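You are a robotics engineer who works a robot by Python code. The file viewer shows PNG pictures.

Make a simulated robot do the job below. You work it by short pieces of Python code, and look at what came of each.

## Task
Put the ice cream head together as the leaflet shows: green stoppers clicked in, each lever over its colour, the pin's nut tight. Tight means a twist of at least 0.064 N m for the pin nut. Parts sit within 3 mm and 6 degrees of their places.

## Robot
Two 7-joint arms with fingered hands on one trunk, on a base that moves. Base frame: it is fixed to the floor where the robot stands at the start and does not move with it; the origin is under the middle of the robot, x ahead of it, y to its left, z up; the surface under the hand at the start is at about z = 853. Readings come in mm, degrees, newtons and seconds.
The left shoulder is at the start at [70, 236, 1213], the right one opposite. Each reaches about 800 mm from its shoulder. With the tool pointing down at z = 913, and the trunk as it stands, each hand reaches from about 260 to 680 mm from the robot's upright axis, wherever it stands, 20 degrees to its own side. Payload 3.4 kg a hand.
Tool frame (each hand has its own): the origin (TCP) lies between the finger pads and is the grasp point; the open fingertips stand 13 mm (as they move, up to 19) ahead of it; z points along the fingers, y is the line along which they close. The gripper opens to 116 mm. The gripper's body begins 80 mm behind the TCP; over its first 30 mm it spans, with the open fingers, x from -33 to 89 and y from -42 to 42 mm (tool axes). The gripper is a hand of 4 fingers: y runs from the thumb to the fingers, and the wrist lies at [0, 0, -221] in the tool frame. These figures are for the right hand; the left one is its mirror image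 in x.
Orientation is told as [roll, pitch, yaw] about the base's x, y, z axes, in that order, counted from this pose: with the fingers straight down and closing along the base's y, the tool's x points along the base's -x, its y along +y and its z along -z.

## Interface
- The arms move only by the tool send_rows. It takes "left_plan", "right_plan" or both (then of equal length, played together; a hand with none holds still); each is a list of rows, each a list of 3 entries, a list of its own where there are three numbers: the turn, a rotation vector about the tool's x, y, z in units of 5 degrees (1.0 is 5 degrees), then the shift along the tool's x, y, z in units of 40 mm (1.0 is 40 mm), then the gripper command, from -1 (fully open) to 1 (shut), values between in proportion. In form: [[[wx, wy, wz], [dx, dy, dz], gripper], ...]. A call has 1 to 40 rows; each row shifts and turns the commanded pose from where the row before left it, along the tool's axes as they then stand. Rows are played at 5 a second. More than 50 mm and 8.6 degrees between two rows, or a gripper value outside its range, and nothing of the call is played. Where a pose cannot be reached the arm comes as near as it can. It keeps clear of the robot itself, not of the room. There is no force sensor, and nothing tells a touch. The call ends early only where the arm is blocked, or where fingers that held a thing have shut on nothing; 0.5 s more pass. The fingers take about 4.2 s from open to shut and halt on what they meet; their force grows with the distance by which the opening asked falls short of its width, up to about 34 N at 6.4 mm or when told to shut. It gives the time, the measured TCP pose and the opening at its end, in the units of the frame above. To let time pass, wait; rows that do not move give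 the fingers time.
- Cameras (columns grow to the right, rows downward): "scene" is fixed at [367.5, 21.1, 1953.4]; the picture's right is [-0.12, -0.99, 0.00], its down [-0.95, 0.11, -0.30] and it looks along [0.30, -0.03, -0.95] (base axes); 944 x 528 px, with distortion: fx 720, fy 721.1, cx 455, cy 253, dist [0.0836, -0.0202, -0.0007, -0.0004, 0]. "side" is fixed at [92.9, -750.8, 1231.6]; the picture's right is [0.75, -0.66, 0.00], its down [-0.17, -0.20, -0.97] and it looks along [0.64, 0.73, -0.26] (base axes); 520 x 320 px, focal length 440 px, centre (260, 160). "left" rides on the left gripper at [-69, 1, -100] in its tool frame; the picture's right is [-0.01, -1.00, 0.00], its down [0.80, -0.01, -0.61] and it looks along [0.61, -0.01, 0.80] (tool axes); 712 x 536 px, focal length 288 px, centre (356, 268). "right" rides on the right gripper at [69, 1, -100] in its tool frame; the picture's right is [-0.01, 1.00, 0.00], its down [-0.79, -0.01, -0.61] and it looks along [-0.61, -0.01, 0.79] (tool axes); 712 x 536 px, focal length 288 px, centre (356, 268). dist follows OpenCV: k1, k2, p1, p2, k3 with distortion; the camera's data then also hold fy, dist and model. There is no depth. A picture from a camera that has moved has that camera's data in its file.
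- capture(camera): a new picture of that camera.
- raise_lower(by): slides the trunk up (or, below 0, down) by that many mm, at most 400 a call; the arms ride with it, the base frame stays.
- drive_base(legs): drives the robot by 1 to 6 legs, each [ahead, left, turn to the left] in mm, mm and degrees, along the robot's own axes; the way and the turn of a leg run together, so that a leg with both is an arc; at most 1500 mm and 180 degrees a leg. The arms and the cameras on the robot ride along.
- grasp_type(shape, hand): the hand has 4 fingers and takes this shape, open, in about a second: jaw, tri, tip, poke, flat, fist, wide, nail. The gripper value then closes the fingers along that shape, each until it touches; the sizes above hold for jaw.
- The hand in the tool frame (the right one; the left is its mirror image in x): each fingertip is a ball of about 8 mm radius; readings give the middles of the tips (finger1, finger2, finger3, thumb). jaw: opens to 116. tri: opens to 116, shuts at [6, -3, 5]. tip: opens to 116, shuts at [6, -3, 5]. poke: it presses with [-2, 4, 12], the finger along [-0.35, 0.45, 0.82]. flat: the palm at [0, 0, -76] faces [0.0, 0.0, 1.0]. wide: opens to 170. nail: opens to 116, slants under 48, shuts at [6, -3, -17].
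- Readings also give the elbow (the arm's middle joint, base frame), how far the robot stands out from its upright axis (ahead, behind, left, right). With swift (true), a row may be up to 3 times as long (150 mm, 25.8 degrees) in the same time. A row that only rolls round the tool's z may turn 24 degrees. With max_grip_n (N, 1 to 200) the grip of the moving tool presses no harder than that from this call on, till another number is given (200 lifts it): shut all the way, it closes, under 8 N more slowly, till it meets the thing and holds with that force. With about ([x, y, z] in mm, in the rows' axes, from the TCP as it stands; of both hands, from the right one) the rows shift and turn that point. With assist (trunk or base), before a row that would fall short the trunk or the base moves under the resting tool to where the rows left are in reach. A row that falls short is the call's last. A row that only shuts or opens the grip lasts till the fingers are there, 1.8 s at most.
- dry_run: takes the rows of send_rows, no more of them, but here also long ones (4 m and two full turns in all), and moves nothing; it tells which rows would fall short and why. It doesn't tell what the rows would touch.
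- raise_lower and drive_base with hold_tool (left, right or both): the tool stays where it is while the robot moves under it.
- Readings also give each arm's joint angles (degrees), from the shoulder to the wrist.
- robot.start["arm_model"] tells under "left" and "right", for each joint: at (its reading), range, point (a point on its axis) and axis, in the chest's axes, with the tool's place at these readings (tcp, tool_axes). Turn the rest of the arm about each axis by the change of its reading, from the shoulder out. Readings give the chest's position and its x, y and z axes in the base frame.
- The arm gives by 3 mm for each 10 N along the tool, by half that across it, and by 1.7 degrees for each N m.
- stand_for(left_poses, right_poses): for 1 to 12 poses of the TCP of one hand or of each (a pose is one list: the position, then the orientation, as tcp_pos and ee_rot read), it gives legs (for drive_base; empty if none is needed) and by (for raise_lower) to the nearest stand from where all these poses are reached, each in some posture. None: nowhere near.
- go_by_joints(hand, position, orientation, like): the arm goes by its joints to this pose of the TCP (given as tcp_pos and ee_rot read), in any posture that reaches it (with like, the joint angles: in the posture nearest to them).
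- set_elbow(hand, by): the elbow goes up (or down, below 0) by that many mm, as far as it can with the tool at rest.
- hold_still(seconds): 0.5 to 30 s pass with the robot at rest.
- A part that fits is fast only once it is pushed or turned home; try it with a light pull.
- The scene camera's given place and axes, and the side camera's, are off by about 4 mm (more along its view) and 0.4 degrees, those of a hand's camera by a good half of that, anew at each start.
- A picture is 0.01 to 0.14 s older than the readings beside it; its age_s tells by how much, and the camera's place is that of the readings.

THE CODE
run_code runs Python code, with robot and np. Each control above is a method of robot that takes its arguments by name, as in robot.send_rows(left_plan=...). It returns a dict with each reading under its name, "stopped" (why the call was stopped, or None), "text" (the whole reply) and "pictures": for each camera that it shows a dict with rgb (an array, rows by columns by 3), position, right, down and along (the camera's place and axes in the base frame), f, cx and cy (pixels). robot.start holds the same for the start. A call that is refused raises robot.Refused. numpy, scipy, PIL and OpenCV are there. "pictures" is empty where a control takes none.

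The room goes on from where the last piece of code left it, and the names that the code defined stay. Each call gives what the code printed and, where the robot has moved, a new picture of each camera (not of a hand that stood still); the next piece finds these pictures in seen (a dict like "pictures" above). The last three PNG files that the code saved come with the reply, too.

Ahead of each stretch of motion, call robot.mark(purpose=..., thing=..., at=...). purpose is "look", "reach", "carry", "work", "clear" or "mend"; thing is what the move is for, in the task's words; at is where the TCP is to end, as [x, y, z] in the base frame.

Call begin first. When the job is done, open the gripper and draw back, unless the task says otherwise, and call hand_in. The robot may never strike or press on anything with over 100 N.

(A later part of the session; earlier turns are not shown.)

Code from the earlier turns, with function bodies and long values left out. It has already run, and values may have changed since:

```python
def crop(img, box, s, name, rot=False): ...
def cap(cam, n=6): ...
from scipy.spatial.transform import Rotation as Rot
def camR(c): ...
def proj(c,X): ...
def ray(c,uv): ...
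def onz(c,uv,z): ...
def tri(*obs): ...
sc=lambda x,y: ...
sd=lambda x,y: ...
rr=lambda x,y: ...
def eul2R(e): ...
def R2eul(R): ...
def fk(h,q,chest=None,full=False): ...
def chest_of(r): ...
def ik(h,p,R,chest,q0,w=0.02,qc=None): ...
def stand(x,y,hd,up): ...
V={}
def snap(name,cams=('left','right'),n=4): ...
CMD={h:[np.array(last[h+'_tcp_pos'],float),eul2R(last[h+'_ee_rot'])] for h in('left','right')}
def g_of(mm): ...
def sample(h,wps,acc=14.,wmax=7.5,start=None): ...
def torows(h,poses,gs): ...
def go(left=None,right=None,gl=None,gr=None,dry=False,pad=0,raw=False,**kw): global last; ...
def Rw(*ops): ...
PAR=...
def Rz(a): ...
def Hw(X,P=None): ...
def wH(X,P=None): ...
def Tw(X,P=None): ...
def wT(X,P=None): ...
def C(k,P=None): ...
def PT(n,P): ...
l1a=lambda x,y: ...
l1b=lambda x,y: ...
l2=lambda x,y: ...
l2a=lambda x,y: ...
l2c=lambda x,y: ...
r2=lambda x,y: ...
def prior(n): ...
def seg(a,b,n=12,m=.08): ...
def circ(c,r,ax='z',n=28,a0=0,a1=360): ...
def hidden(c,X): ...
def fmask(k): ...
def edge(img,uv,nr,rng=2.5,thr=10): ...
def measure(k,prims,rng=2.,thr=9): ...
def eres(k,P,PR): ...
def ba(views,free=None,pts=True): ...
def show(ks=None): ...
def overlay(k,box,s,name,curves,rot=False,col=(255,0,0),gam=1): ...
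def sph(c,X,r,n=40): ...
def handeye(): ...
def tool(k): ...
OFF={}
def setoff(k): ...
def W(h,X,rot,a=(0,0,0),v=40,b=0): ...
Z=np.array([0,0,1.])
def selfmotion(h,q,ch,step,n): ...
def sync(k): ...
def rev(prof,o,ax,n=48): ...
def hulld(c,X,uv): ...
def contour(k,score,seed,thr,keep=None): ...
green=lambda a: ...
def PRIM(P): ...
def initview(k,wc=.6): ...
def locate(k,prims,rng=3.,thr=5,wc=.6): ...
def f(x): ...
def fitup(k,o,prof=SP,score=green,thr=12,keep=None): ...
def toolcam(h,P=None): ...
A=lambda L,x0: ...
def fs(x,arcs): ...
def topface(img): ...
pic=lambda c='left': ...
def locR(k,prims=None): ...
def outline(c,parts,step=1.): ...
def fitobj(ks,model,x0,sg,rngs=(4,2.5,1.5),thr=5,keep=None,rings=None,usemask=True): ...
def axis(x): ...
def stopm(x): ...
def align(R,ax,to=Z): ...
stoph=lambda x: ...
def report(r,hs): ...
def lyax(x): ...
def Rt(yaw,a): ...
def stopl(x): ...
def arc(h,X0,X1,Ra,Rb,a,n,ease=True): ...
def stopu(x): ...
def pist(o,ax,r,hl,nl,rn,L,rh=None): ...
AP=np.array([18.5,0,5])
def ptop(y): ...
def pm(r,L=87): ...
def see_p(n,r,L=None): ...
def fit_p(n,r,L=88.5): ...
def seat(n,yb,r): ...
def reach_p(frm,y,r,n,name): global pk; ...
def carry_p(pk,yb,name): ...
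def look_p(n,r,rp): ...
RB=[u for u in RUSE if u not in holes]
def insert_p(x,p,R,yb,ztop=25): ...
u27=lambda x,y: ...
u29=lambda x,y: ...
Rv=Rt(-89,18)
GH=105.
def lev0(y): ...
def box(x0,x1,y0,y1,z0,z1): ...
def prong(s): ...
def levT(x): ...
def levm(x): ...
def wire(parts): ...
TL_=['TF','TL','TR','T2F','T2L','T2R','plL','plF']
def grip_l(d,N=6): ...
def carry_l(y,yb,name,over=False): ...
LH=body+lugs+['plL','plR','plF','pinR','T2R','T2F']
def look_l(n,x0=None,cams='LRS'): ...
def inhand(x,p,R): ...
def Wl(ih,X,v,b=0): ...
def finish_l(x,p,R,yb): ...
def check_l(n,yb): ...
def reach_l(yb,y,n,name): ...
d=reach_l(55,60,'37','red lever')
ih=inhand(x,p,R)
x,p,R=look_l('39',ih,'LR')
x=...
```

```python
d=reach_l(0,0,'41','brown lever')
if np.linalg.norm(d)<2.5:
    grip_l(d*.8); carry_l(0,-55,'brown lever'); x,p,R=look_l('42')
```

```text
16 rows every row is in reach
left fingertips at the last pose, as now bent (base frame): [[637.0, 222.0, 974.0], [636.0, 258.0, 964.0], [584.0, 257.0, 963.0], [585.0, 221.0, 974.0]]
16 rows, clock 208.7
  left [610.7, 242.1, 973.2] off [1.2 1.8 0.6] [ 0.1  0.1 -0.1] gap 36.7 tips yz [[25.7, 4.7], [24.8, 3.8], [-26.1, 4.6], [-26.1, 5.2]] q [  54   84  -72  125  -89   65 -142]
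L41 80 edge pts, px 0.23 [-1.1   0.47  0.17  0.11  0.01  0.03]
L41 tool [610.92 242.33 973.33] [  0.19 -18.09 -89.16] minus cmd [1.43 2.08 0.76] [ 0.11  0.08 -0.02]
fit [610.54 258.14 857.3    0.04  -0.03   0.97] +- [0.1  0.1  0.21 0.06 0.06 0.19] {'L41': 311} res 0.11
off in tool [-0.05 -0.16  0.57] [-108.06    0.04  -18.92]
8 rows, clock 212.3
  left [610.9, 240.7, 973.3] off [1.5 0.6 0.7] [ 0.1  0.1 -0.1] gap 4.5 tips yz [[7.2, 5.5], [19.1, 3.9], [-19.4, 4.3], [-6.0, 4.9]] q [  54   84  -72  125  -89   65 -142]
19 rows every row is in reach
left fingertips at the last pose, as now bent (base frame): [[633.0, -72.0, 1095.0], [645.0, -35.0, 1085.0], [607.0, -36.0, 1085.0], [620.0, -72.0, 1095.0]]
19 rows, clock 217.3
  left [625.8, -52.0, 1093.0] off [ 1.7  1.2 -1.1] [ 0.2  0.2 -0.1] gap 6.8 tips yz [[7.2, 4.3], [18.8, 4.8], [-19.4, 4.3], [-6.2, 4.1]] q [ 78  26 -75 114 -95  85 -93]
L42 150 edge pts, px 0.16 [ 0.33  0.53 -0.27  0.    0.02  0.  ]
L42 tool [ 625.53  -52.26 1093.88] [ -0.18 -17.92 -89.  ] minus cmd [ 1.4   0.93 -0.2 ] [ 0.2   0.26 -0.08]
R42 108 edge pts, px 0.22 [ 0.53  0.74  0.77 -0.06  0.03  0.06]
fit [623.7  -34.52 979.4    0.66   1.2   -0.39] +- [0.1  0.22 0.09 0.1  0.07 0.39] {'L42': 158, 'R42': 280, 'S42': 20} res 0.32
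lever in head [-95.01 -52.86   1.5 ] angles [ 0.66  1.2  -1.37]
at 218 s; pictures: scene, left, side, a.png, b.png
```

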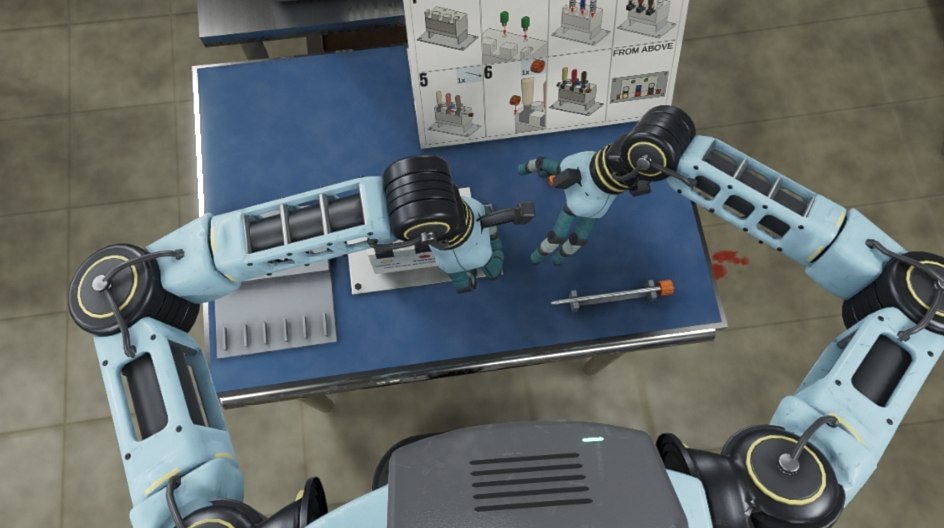

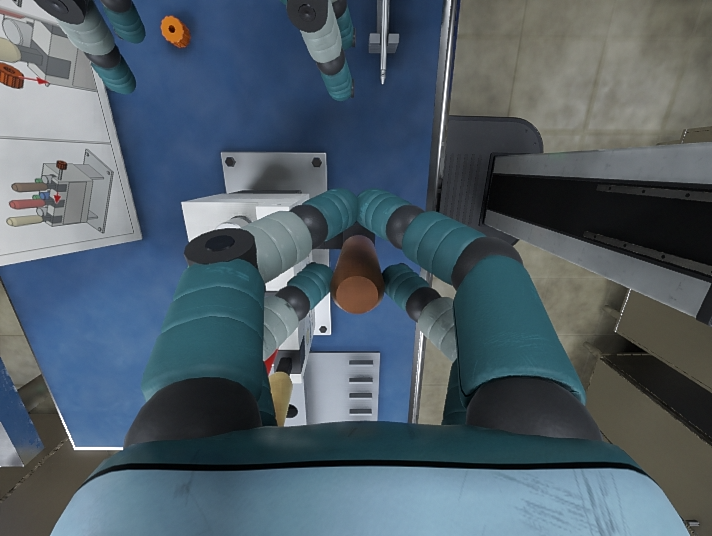

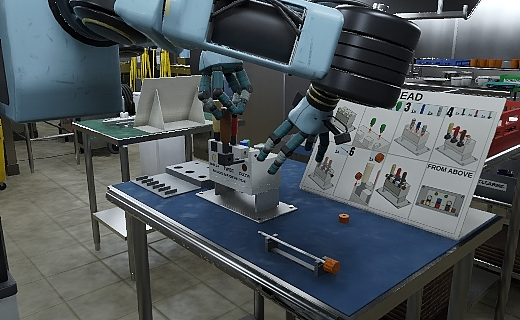

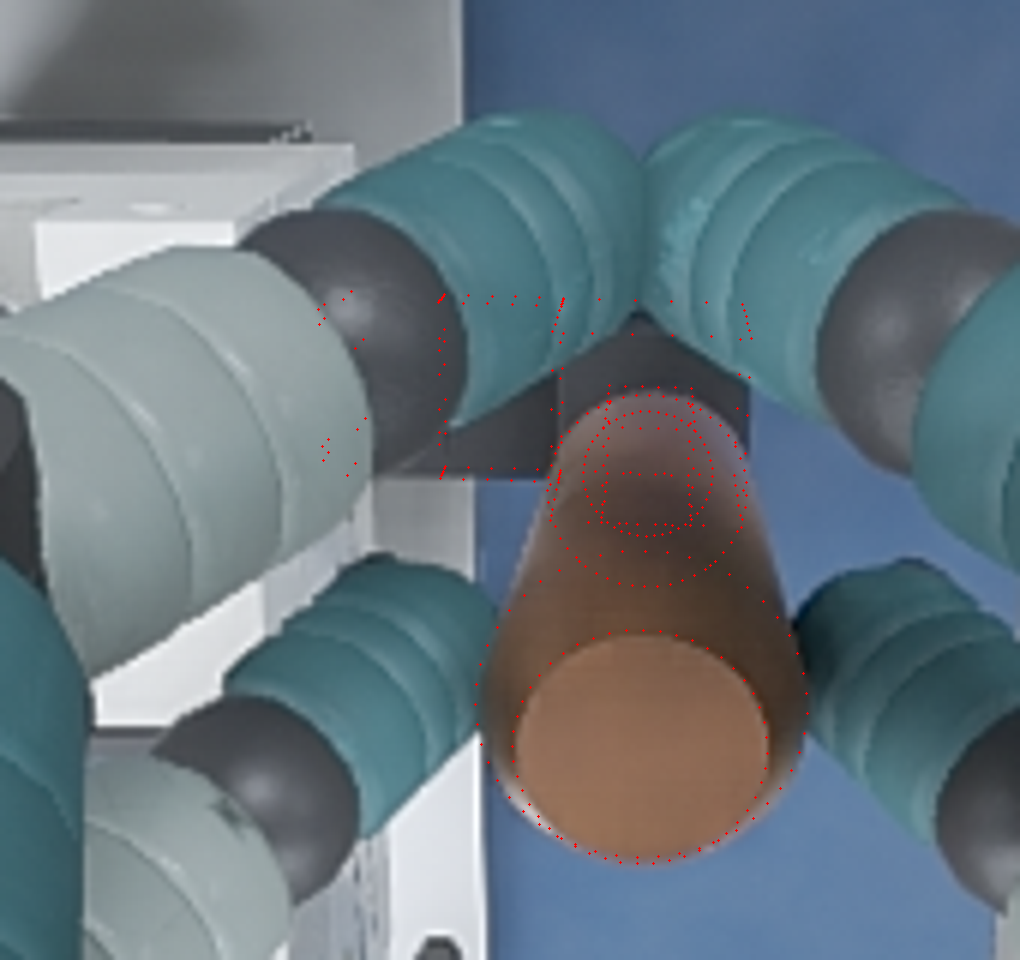

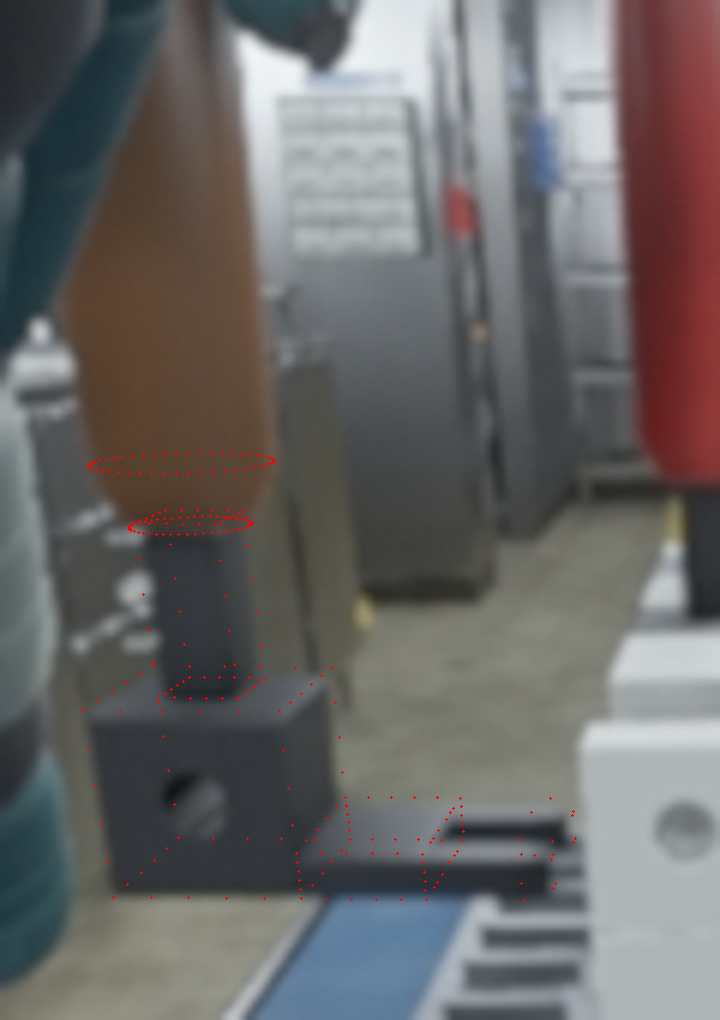

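```python
c=C('L42'); T=levT(x); X=seg([15,11.9,6],[34,11.9,6],20,0)@T.T+x[:3]; u=proj(c,X); nr=np.tile([0,1.],(len(u),1)); dd,ok=edge(c['rgb'],u,nr,2,4)
Q=np.array([wH(onz(c,a_,z)) for a_,z in zip((u+nr*dd[:,None])[ok],X[ok,2])]); k=np.polyfit(Q[:,0],Q[:,1],1); print(np.degrees(k[0]),Q[:,1].mean()-11.9,ok.sum())
h=wH(x[:3]); h[1]=Q[:,1].mean()-11.9+.1; x[:3]=Hw(h); x[5]=PAR['psi']+np.clip(np.degrees(k[0]),-1,1)*.5-.1; x[3]=.4; ih=inhand(x,p,R)
go(left=[Wl(ih,[-91,-55,.8],4),Wl(ih,[-80,-55,.8],3.5),Wl(ih,[-36.5,-55.2,.4],5)])
snap('43',('left','right'),3); locate('L43',LH,wc=.3); setoff('L43'); locR('R43',RB); p,R=tool('L43')
x=fitobj(['L43','R43'],levm,np.r_[p+R@ih[0],Rot.from_matrix(R@ih[1]).as_euler('xyz',degrees=True)],[3,.4,1,.3,2,.5],rngs=(3,2,1.5),keep={'R43':lambda u:u[:,1]>proj(C('R43'),Hw([-33,-55,28]))[1]}); print(wH(x[:3]),x[3:])
overlay('L43',(280,170,400,290),6,'b.png',wire(levm(x)),gam=.7)
if abs(wH(x[:3])[0]+36.5)<1.2 and abs(x[4])<1:
    finish_l(x,p,R,-55); x=check_l('44',-55)
```

```text
0.06428966744530616 -53.46752452195043 20
14 rows, clock 223.1
  left [682.8, -52.2, 1093.4] off [2.5 1.1 0.3] [ 0.   0.1 -0.1] gap 7.6 tips yz [[7.2, 4.3], [18.8, 4.8], [-19.4, 4.3], [-6.2, 4.1]] q [  79   24  -75  103  -95   84 -102]
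L43 82 edge pts, px 0.25 [ 0.83  0.11  0.57 -0.01 -0.11 -0.09]
L43 tool [ 682.19  -52.54 1093.62] [  1.08 -18.59 -89.4 ] minus cmd [1.93 0.72 0.53] [-0.09  0.26 -0.16]
R43 103 edge pts, px 0.3 [ 0.32  0.62  0.98 -0.05  0.02  0.04]
fit [682.97 -36.88 978.46  -0.68  -0.07   0.15] +- [0.13 0.24 0.31 0.14 0.09 0.35] {'L43': 149, 'R43': 182} res 0.45
[-35.79 -56.23   0.56] [-0.68 -0.07  0.15]
2 rows, clock 225.9
  left [684.5, -52.9, 1093.2] off [1.3 0.3 1. ] [ 0.   0.1 -0.1] gap 7.1 tips yz [[7.2, 4.3], [18.8, 4.8], [-19.4, 4.3], [-6.2, 4.1]] q [  79   24  -75  102  -95   84 -103]
1 rows, clock 227.0
  left [684.5, -54.5, 1092.9] off [ 1.3 -1.3  0.7] [ 0.   0.1 -0.1] gap 36.1 tips yz [[26.7, 4.8], [26.5, 5.2], [-26.0, 4.9], [-25.9, 5.1]] q [  79   24  -75  102  -95   84 -103]
L44 125 edge pts, px 0.16 [ 0.64  0.81  0.51 -0.03 -0.03 -0.03]
L44 tool [ 685.24  -52.72 1092.83] [  1.11 -18.56 -89.47] minus cmd [2.09 0.5  0.6 ] [-0.05  0.24 -0.22]
R44 103 edge pts, px 0.31 [ 0.41  0.66  0.94 -0.04  0.01  0.06]
fit [685.72 -35.27 978.87   0.63   0.35  -0.89] +- [0.12 0.23 0.12 0.12 0.08 0.43] {'L44': 88, 'R44': 207} res 0.48
lever in head [-33.01 -54.67   0.97] angles [ 0.63  0.35 -1.87]
at 227 s; pictures: scene, left, side, b.png, a.png
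```

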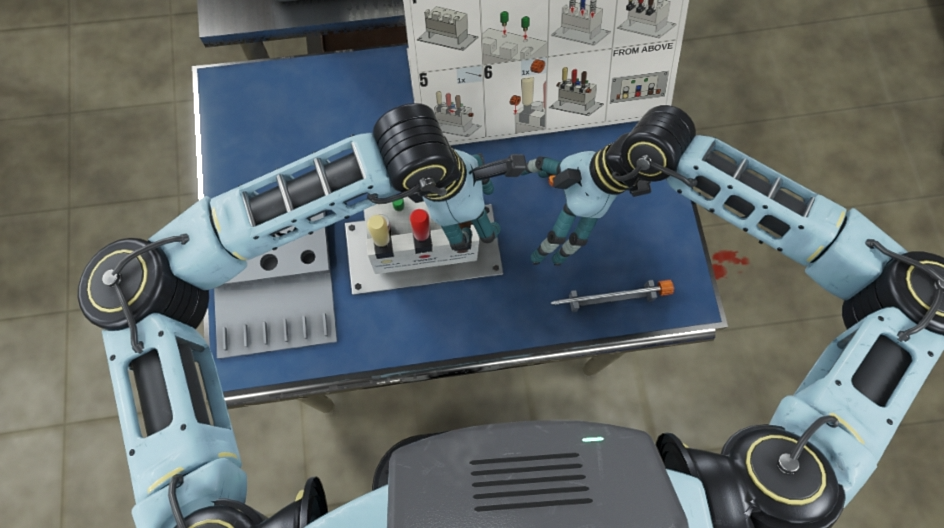

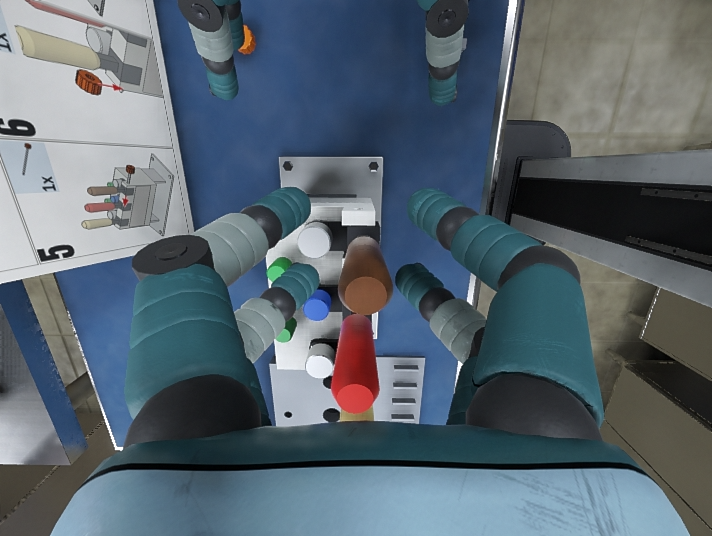

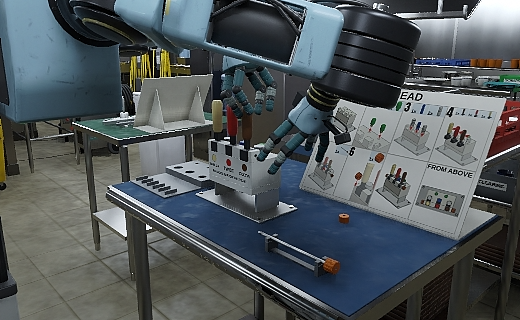

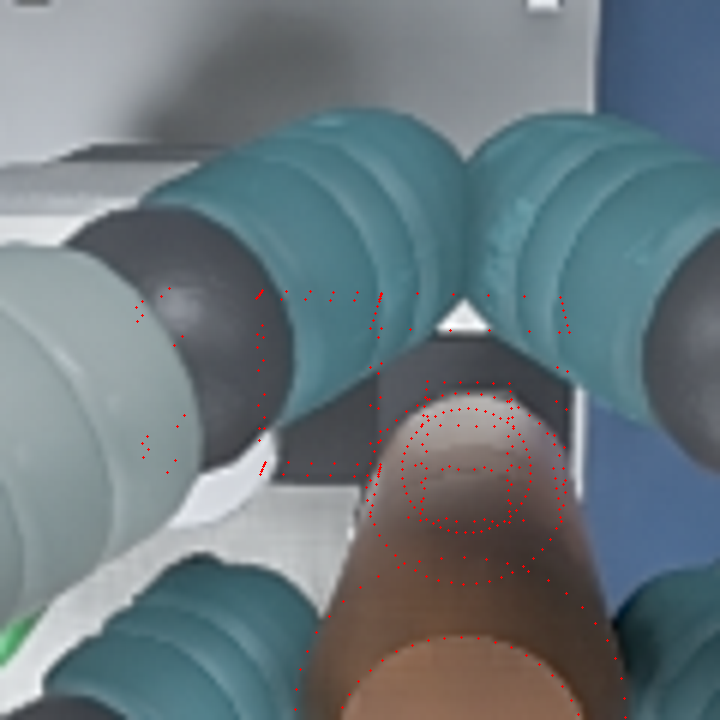

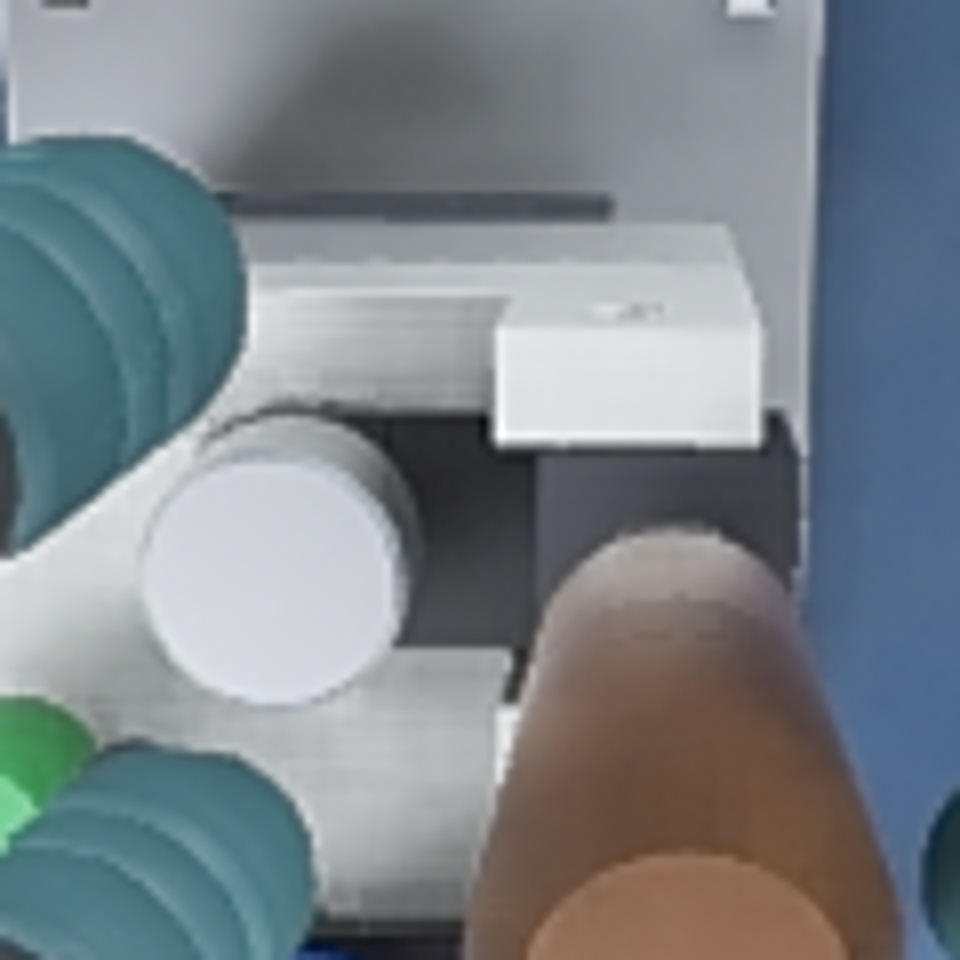

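```python
snap('45',('left','right','side'),3); V['L45']['dup']=True; locate('L45',LH,wc=.8); setoff('L45'); locR('R45',RB); p,R=tool('L45')
x=fitobj(['L45','R45'],levm,np.r_[Hw([-36.7,-55,0]),0,0,1],[3,.4,1,.3,2,.5],rngs=(3,2,1.5),keep={'R45':lambda u:u[:,1]>proj(C('R45'),Hw([-33,-55,28]))[1]}); print(wH(x[:3]),x[3:],R.T@(x[:3]+Z*GH-p)-AP)
g=lambda a:255*(a/255)**.7
crop(g(np.hstack([V[k]['rgb'][265:345,315:415] for k in('R45','R43')])),(0,0,200,80),7.5,'a.png',True)
crop(g(np.hstack([V[k]['rgb'][200:320,290:400] for k in('L43','L44','L45')])),(0,0,330,120),4.6,'b.png')
```

```text
L45 125 edge pts, px 0.16 [ 0.65  0.81  0.51 -0.03 -0.03 -0.03]
L45 tool [ 685.24  -52.72 1092.83] [  1.11 -18.56 -89.47] minus cmd [2.09 0.49 0.59] [-0.05  0.24 -0.22]
R45 102 edge pts, px 0.32 [ 0.41  0.67  0.89 -0.05  0.01  0.06]
fit [683.18 -35.62 978.2    0.1   -0.55   0.84] +- [0.12 0.16 0.27 0.1  0.07 0.3 ] {'L45': 241, 'R45': 190} res 0.44
[-35.56 -54.97   0.3 ] [ 0.1  -0.55  0.84] [ 0.79 -1.97 -1.36]
at 227 s; pictures: a.png, b.png
```

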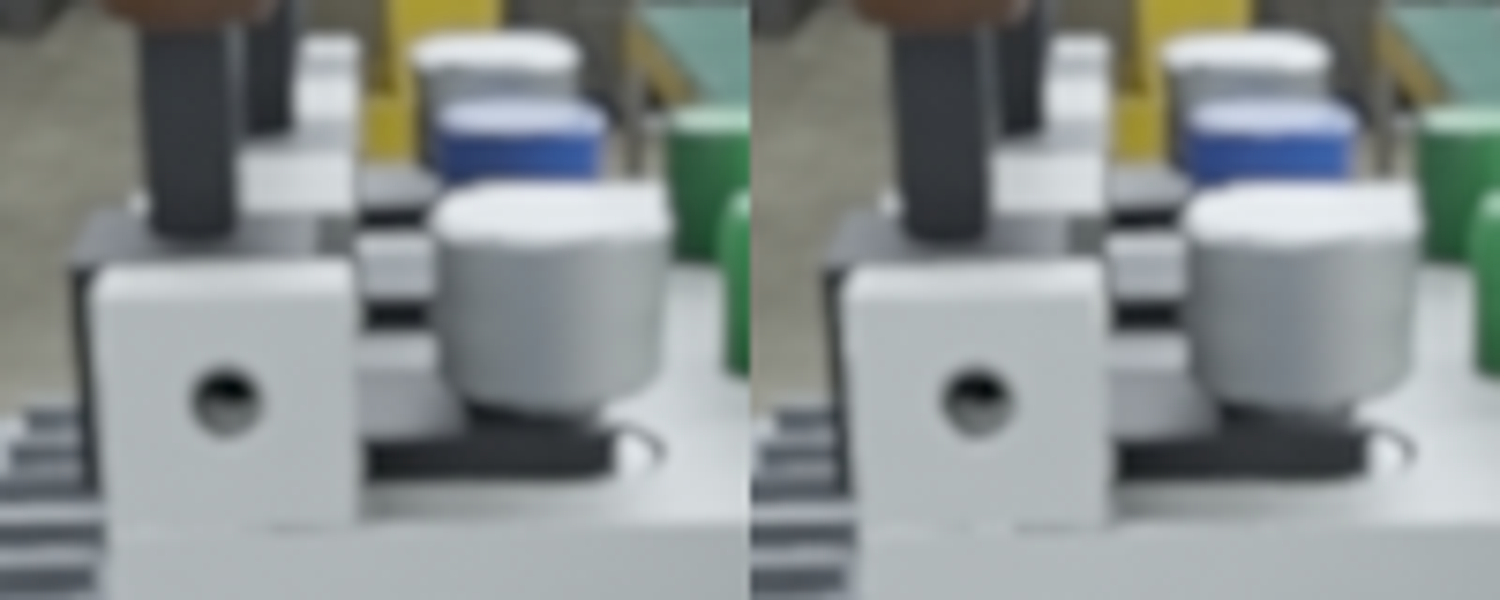

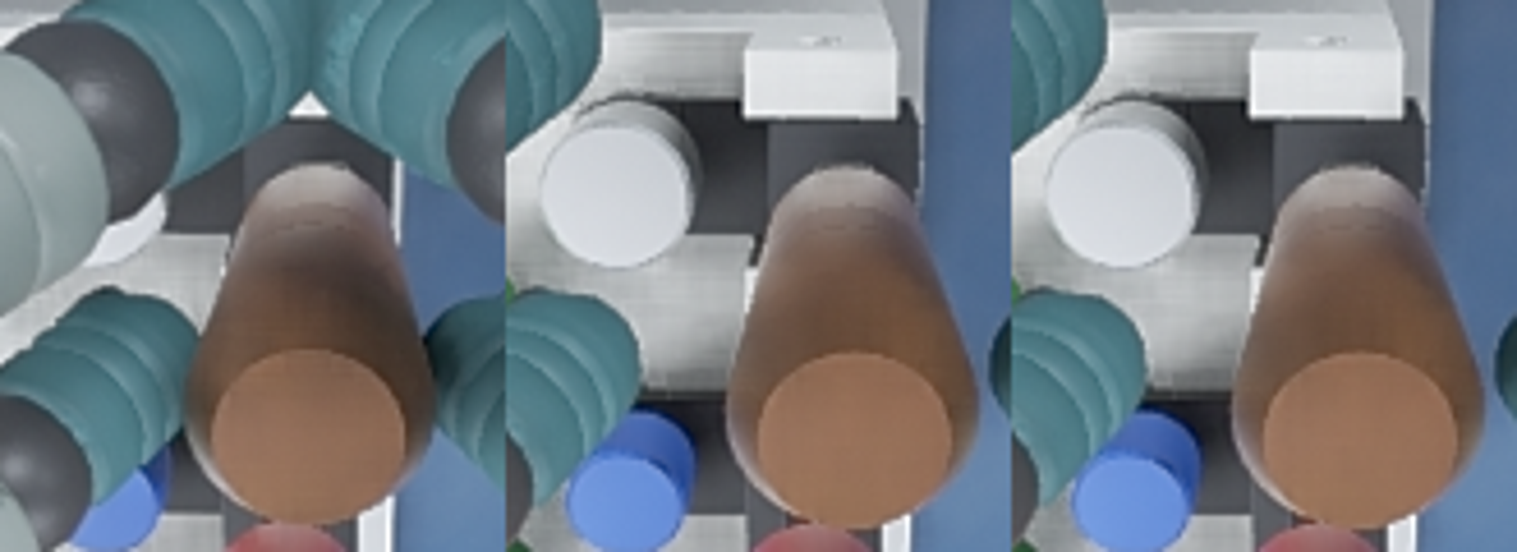

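```python
def blockx(k,yb,x0):
    c=C(k); out=[]
    for e in(11.7,-11.7):
        X=Hw(seg([x0+e,yb-6,24.3],[x0+e,yb-1,24.3],8,0)); u=proj(c,X); nr=np.tile([1.,0],(len(u),1)); dd,ok=edge(c['rgb'],u,nr,2.5,2)
        out.append(np.median([wH(onz(c,a_,X[0,2]))[0] for a_ in (u+nr*dd[:,None])[ok]])-e)
    return np.array(out)
print(blockx('L36',55,-33),blockx('L40',0,-33),blockx('L43',-55,-36),blockx('L45',-55,-36.3))
robot.mark(purpose="mend", thing="brown lever", at=W('left',Hw([-33,-55,GH]),Rv,AP)[0].tolist())
go(left=[W('left',Hw([-36.3,-55,GH]),Rv,AP,4)],gl=29)
go(gl=0,max_grip_n=6); ex=Rz(PAR['psi'])[:,0]; p0=CMD['left'][0]
go(left=[(p0+Z*1.3,None,1.3),(p0+Z*1.3+ex*3.4,None,1.5)])
snap('46',('left','right'),3); locate('L46',LH,wc=.3); setoff('L46'); locR('R46',RB); print(blockx('L46',-55,-33.3))
crop(g(np.hstack([V[k]['rgb'][265:345,315:415] for k in('R46','R45')])),(0,0,200,80),7.5,'a.png',True); crop(g(V['L46']['rgb']),(290,200,400,320),6,'b.png')
```

```text
[-32.93 -33.59] [-32.05 -32.78] [-36.52 -37.18] [-36.37 -37.03]
2 rows, clock 228.0
  left [682.7, -51.9, 1093.5] off [2.1 0.3 0.7] [ 0.2  0.1 -0.2] gap 27.5 tips yz [[19.5, 3.2], [20.3, 4.5], [-20.3, 4.0], [-22.8, 3.5]] q [  79   23  -75  102  -94   85 -103]
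1 rows, clock 233.2
  left [682.5, -51.8, 1093.2] off [1.9 0.4 0.4] [ 0.2  0.1 -0.2] gap 5.7 tips yz [[7.8, 4.0], [18.4, 5.1], [-18.9, 4.9], [-5.7, 3.9]] q [  79   23  -75  102  -94   85 -103]
4 rows, clock 234.4
  left [685.0, -51.7, 1093.7] off [ 1.   0.4 -0.4] [ 0.2  0.1 -0.2] gap 5.7 tips yz [[7.8, 4.0], [18.4, 5.1], [-18.9, 4.9], [-5.7, 3.9]] q [  80   23  -75  100  -94   85 -103]
L46 81 edge pts, px 0.16 [ 0.52 -0.39  0.41 -0.03 -0.03 -0.06]
L46 tool [ 686.41  -51.09 1093.39] [ -0.01 -17.81 -88.92] minus cmd [ 2.37  1.04 -0.69] [ 0.13  0.25 -0.15]
R46 108 edge pts, px 0.32 [ 0.59  0.77  0.75 -0.07  0.04  0.06]
[-33.08 -33.23]
at 234 s; pictures: scene, left, side, a.png, b.png
```

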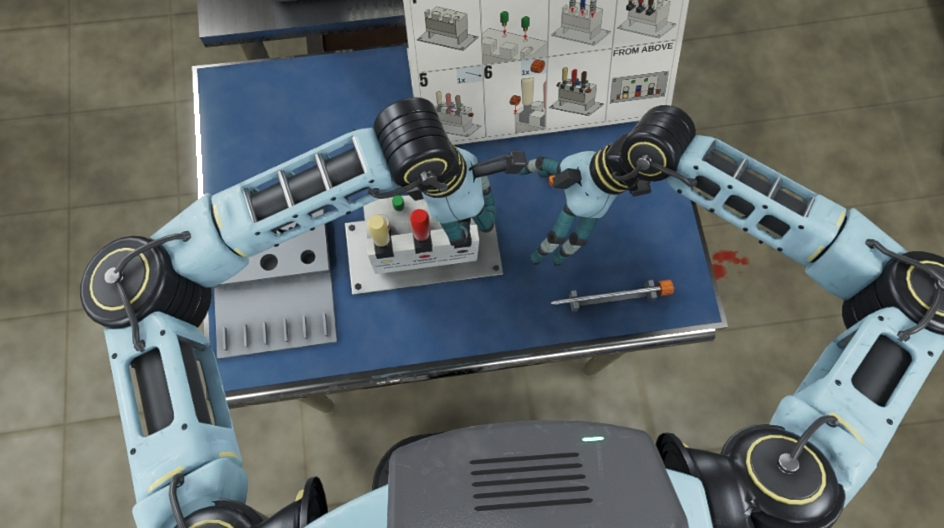

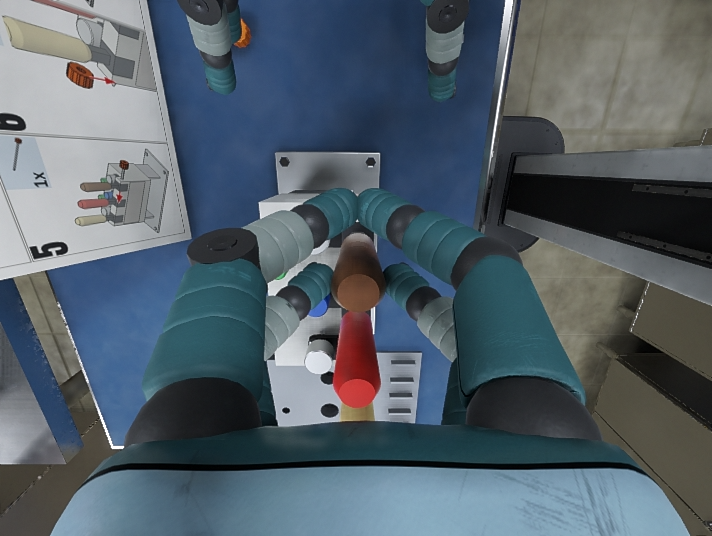

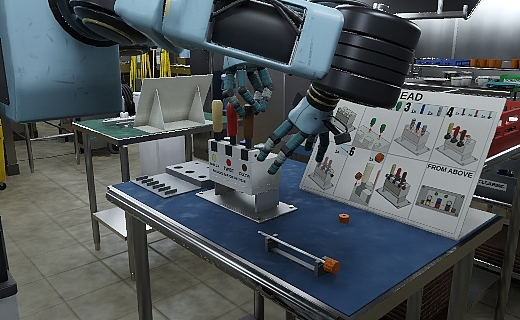

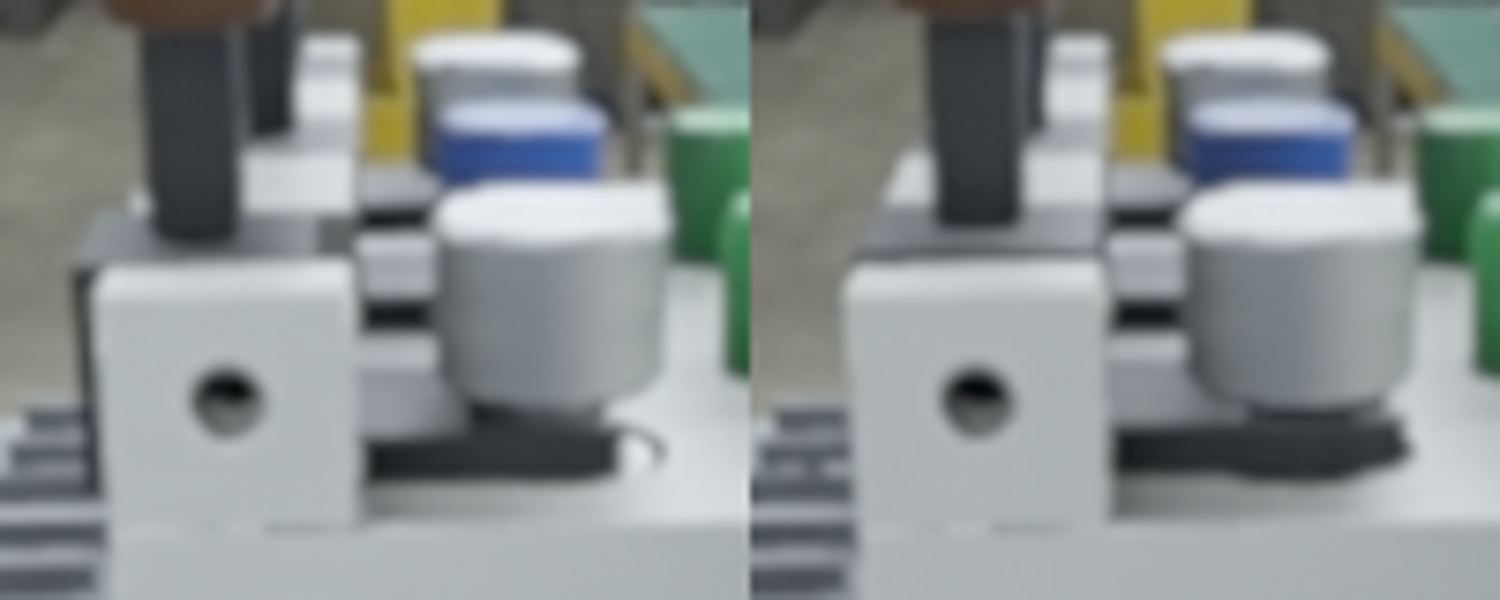

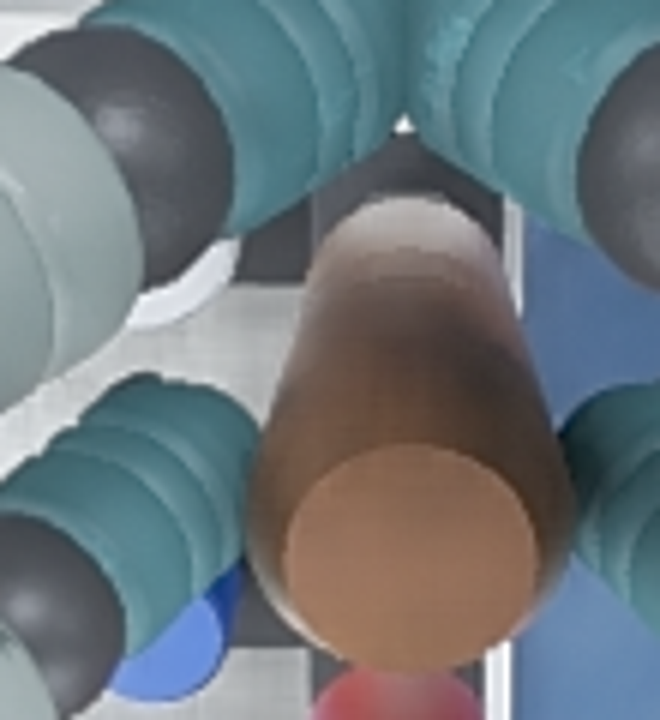

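```python
go(left=[(CMD['left'][0]-Z*1.2,None,1.3)]); go(gl=36)
snap('47',('left','right','scene'),3); locate('L47',LH,wc=.3); setoff('L47'); locR('R47',RB); print(blockx('L47',-55,-33.1))
crop(g(V['L47']['rgb']),(290,190,400,320),5,'c.png')
print(tri((C('S1'),(552,302.5)),(C('L42'),(383,83))),tri((C('S1'),(667,288)),(C('L31'),(609,327))))
def pinax(x): return np.array([-np.sin(np.radians(x[3])),np.cos(np.radians(x[3])),np.tan(np.radians(x[4]))])
def pinm(x): # origin: inner face of the head
    return [rev([(x[5]-1,0),(x[5],-1),(x[5],-x[6]+1),(x[5]-1,-x[6])],x[:3],pinax(x)),rev([(x[7],0),(x[7],x[8]-6),(1.2,x[8])],x[:3],pinax(x))]
xp=fitobj(['S1','D0','L9','L18','L28','L31','L42','L19','R0','L1'],pinm,[595,-308,883,1,0,13,24,3,172],[5,5,5,3,3,2,3,.5,6],rngs=(5,3,2,1.5))
overlay('L18',(530,245,712,305),8,'a.png',sum(pinm(xp),[]))
nutm=lambda x:[rev([(x[3]-.7,0),(x[3],.7),(x[3],x[4]-.7),(x[3]-.7,x[4])],x[:3],Z)]
xn=fitobj(['S1','D0','L9','L10','L28','L31','L32','L42','R1'],nutm,[809,-209,853,12,16],[4,4,1.5,2,3],rngs=(5,3,2,1.5))
overlay('L10',(625,75,700,135),10,'b.png',sum(nutm(xn),[]))
```

```text
1 rows, clock 234.9
  left [685.1, -51.7, 1093.6] off [1.1 0.4 0.7] [ 0.2  0.1 -0.2] gap 5.7 tips yz [[7.8, 4.0], [18.4, 5.1], [-18.9, 4.9], [-5.7, 3.9]] q [  80   23  -75  100  -94   85 -103]
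1 rows, clock 235.9
  left [687.8, -50.8, 1092.3] off [ 3.8  1.3 -0.6] [ 0.2  0.1 -0.2] gap 35.8 tips yz [[25.9, 4.9], [26.5, 5.0], [-26.0, 5.2], [-25.5, 4.5]] q [  80   23  -75  100  -94   85 -103]
L47 116 edge pts, px 0.25 [ 2.33  0.07  1.44 -0.08 -0.1  -0.05]
L47 tool [ 686.74  -51.06 1093.1 ] [ -0.05 -17.77 -88.98] minus cmd [2.71 1.07 0.22] [ 0.18  0.28 -0.21]
R47 108 edge pts, px 0.3 [ 0.47  0.67  0.72 -0.07  0.03  0.07]
[-32.81 -33.03]
(array([ 601.12, -165.97,  879.02]), array([0.13, 0.13])) (array([ 604.1 , -346.03,  876.65]), array([1.15, 1.15]))
fit [ 597.57 -306.33  882.52    1.23    0.06    6.37   25.65    6.76  172.11] +- [0.08 0.89 0.1  0.06 0.08 0.09 0.92 0.04 1.23] {'S1': 191, 'D0': 54, 'L9': 80, 'L18': 185, 'L28': 94, 'L31': 60, 'L42': 36, 'L19': 231, 'R0': 221, 'L1': 102} res 0.28
fit [ 808.48 -208.76  853.31   10.8    13.96] +- [0.04 0.09 0.17 0.05 0.2 ] {'S1': 43, 'D0': 35, 'L9': 123, 'L10': 139, 'L28': 78, 'L31': 77, 'L32': 107, 'L42': 93, 'R1': 52} res 0.22
at 236 s; pictures: scene, left, side, c.png, a.png, b.png
```

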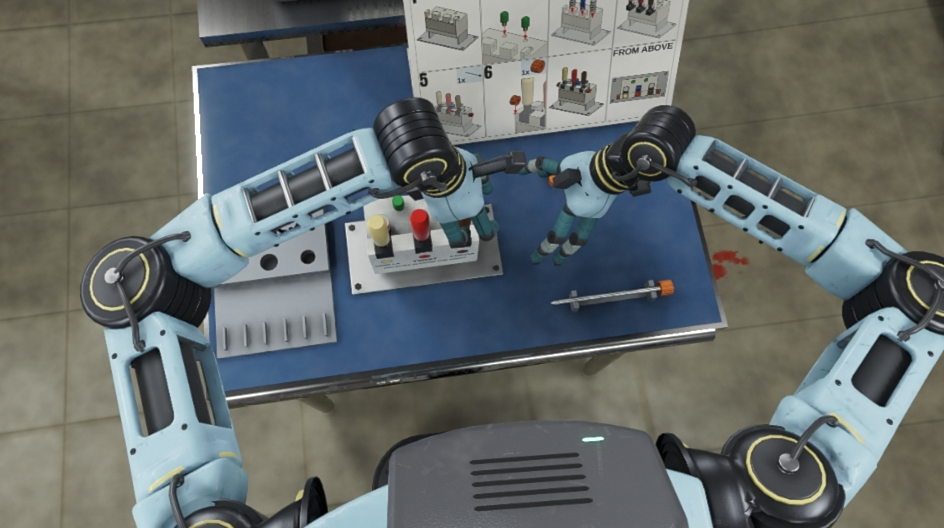

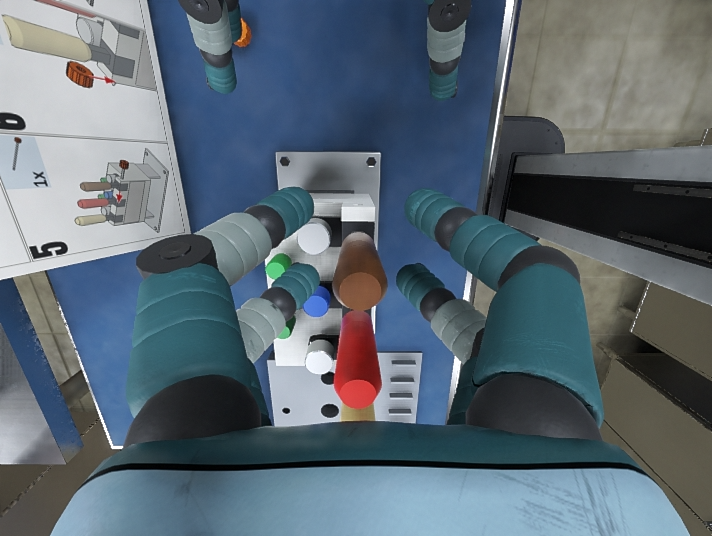

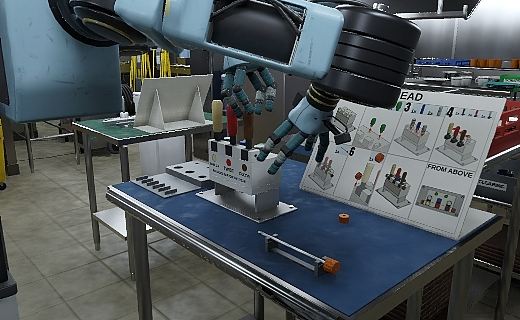

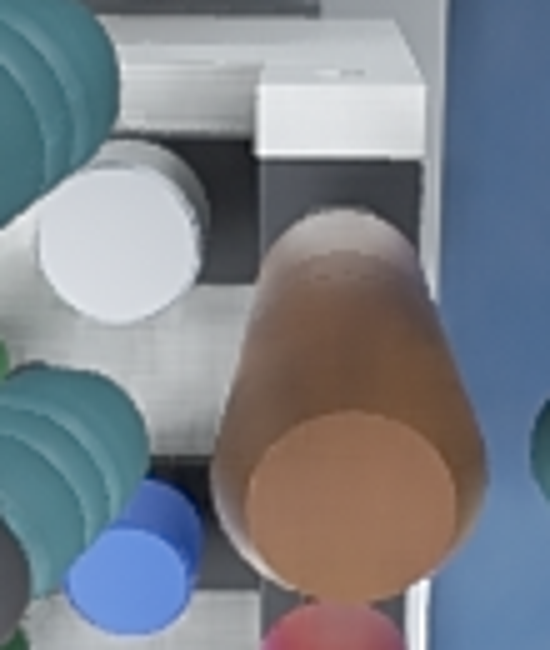

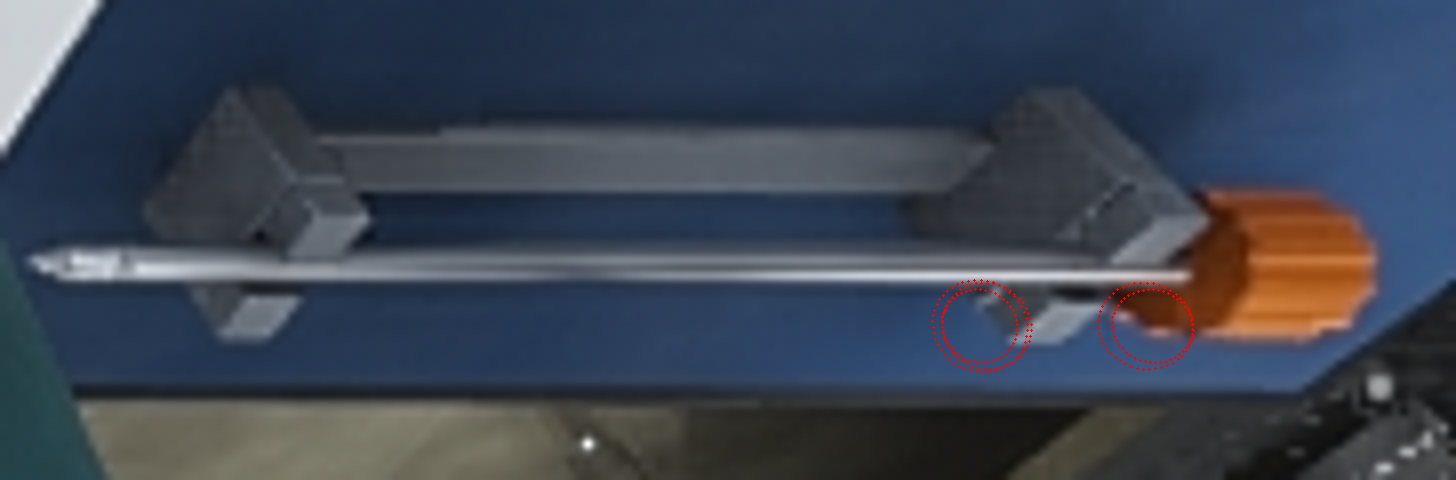

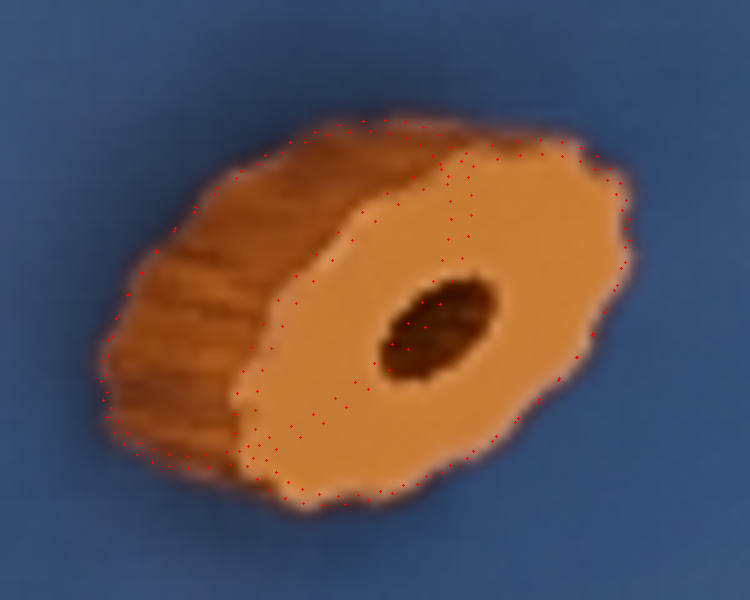

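```python
xp=fitobj(['S1','D0','L9','L18','L28','L31','L42','L19','R0','L1'],pinm,[604.2,-335,878.5,1,0,12,22,3,169],[3,3,3,2,2,2,3,.5,4],rngs=(3,2,1.5))
overlay('L18',(530,245,712,305),8,'a.png',sum(pinm(xp),[])); overlay('L42',(360,25,410,95),12,'b.png',sum(pinm(xp),[]))
crop(np.hstack([g(V['L38']['rgb'][0:25,375:402]),g(V['L40']['rgb'][0:25,431:458]),g(V['R2']['rgb'][0:25,545:572])]),(0,0,81,25),16,'c.png')
```

```text
fit [ 604.33 -334.53  876.26    1.05    0.14   10.72   25.81    2.16  168.91] +- [0.06 0.25 0.09 0.04 0.05 0.07 0.63 0.03 0.41] {'S1': 244, 'D0': 169, 'L9': 189, 'L18': 311, 'L28': 141, 'L31': 104, 'L42': 165, 'L19': 312, 'R0': 283, 'L1': 177} res 0.21
at 236 s; pictures: a.png, b.png, c.png
```

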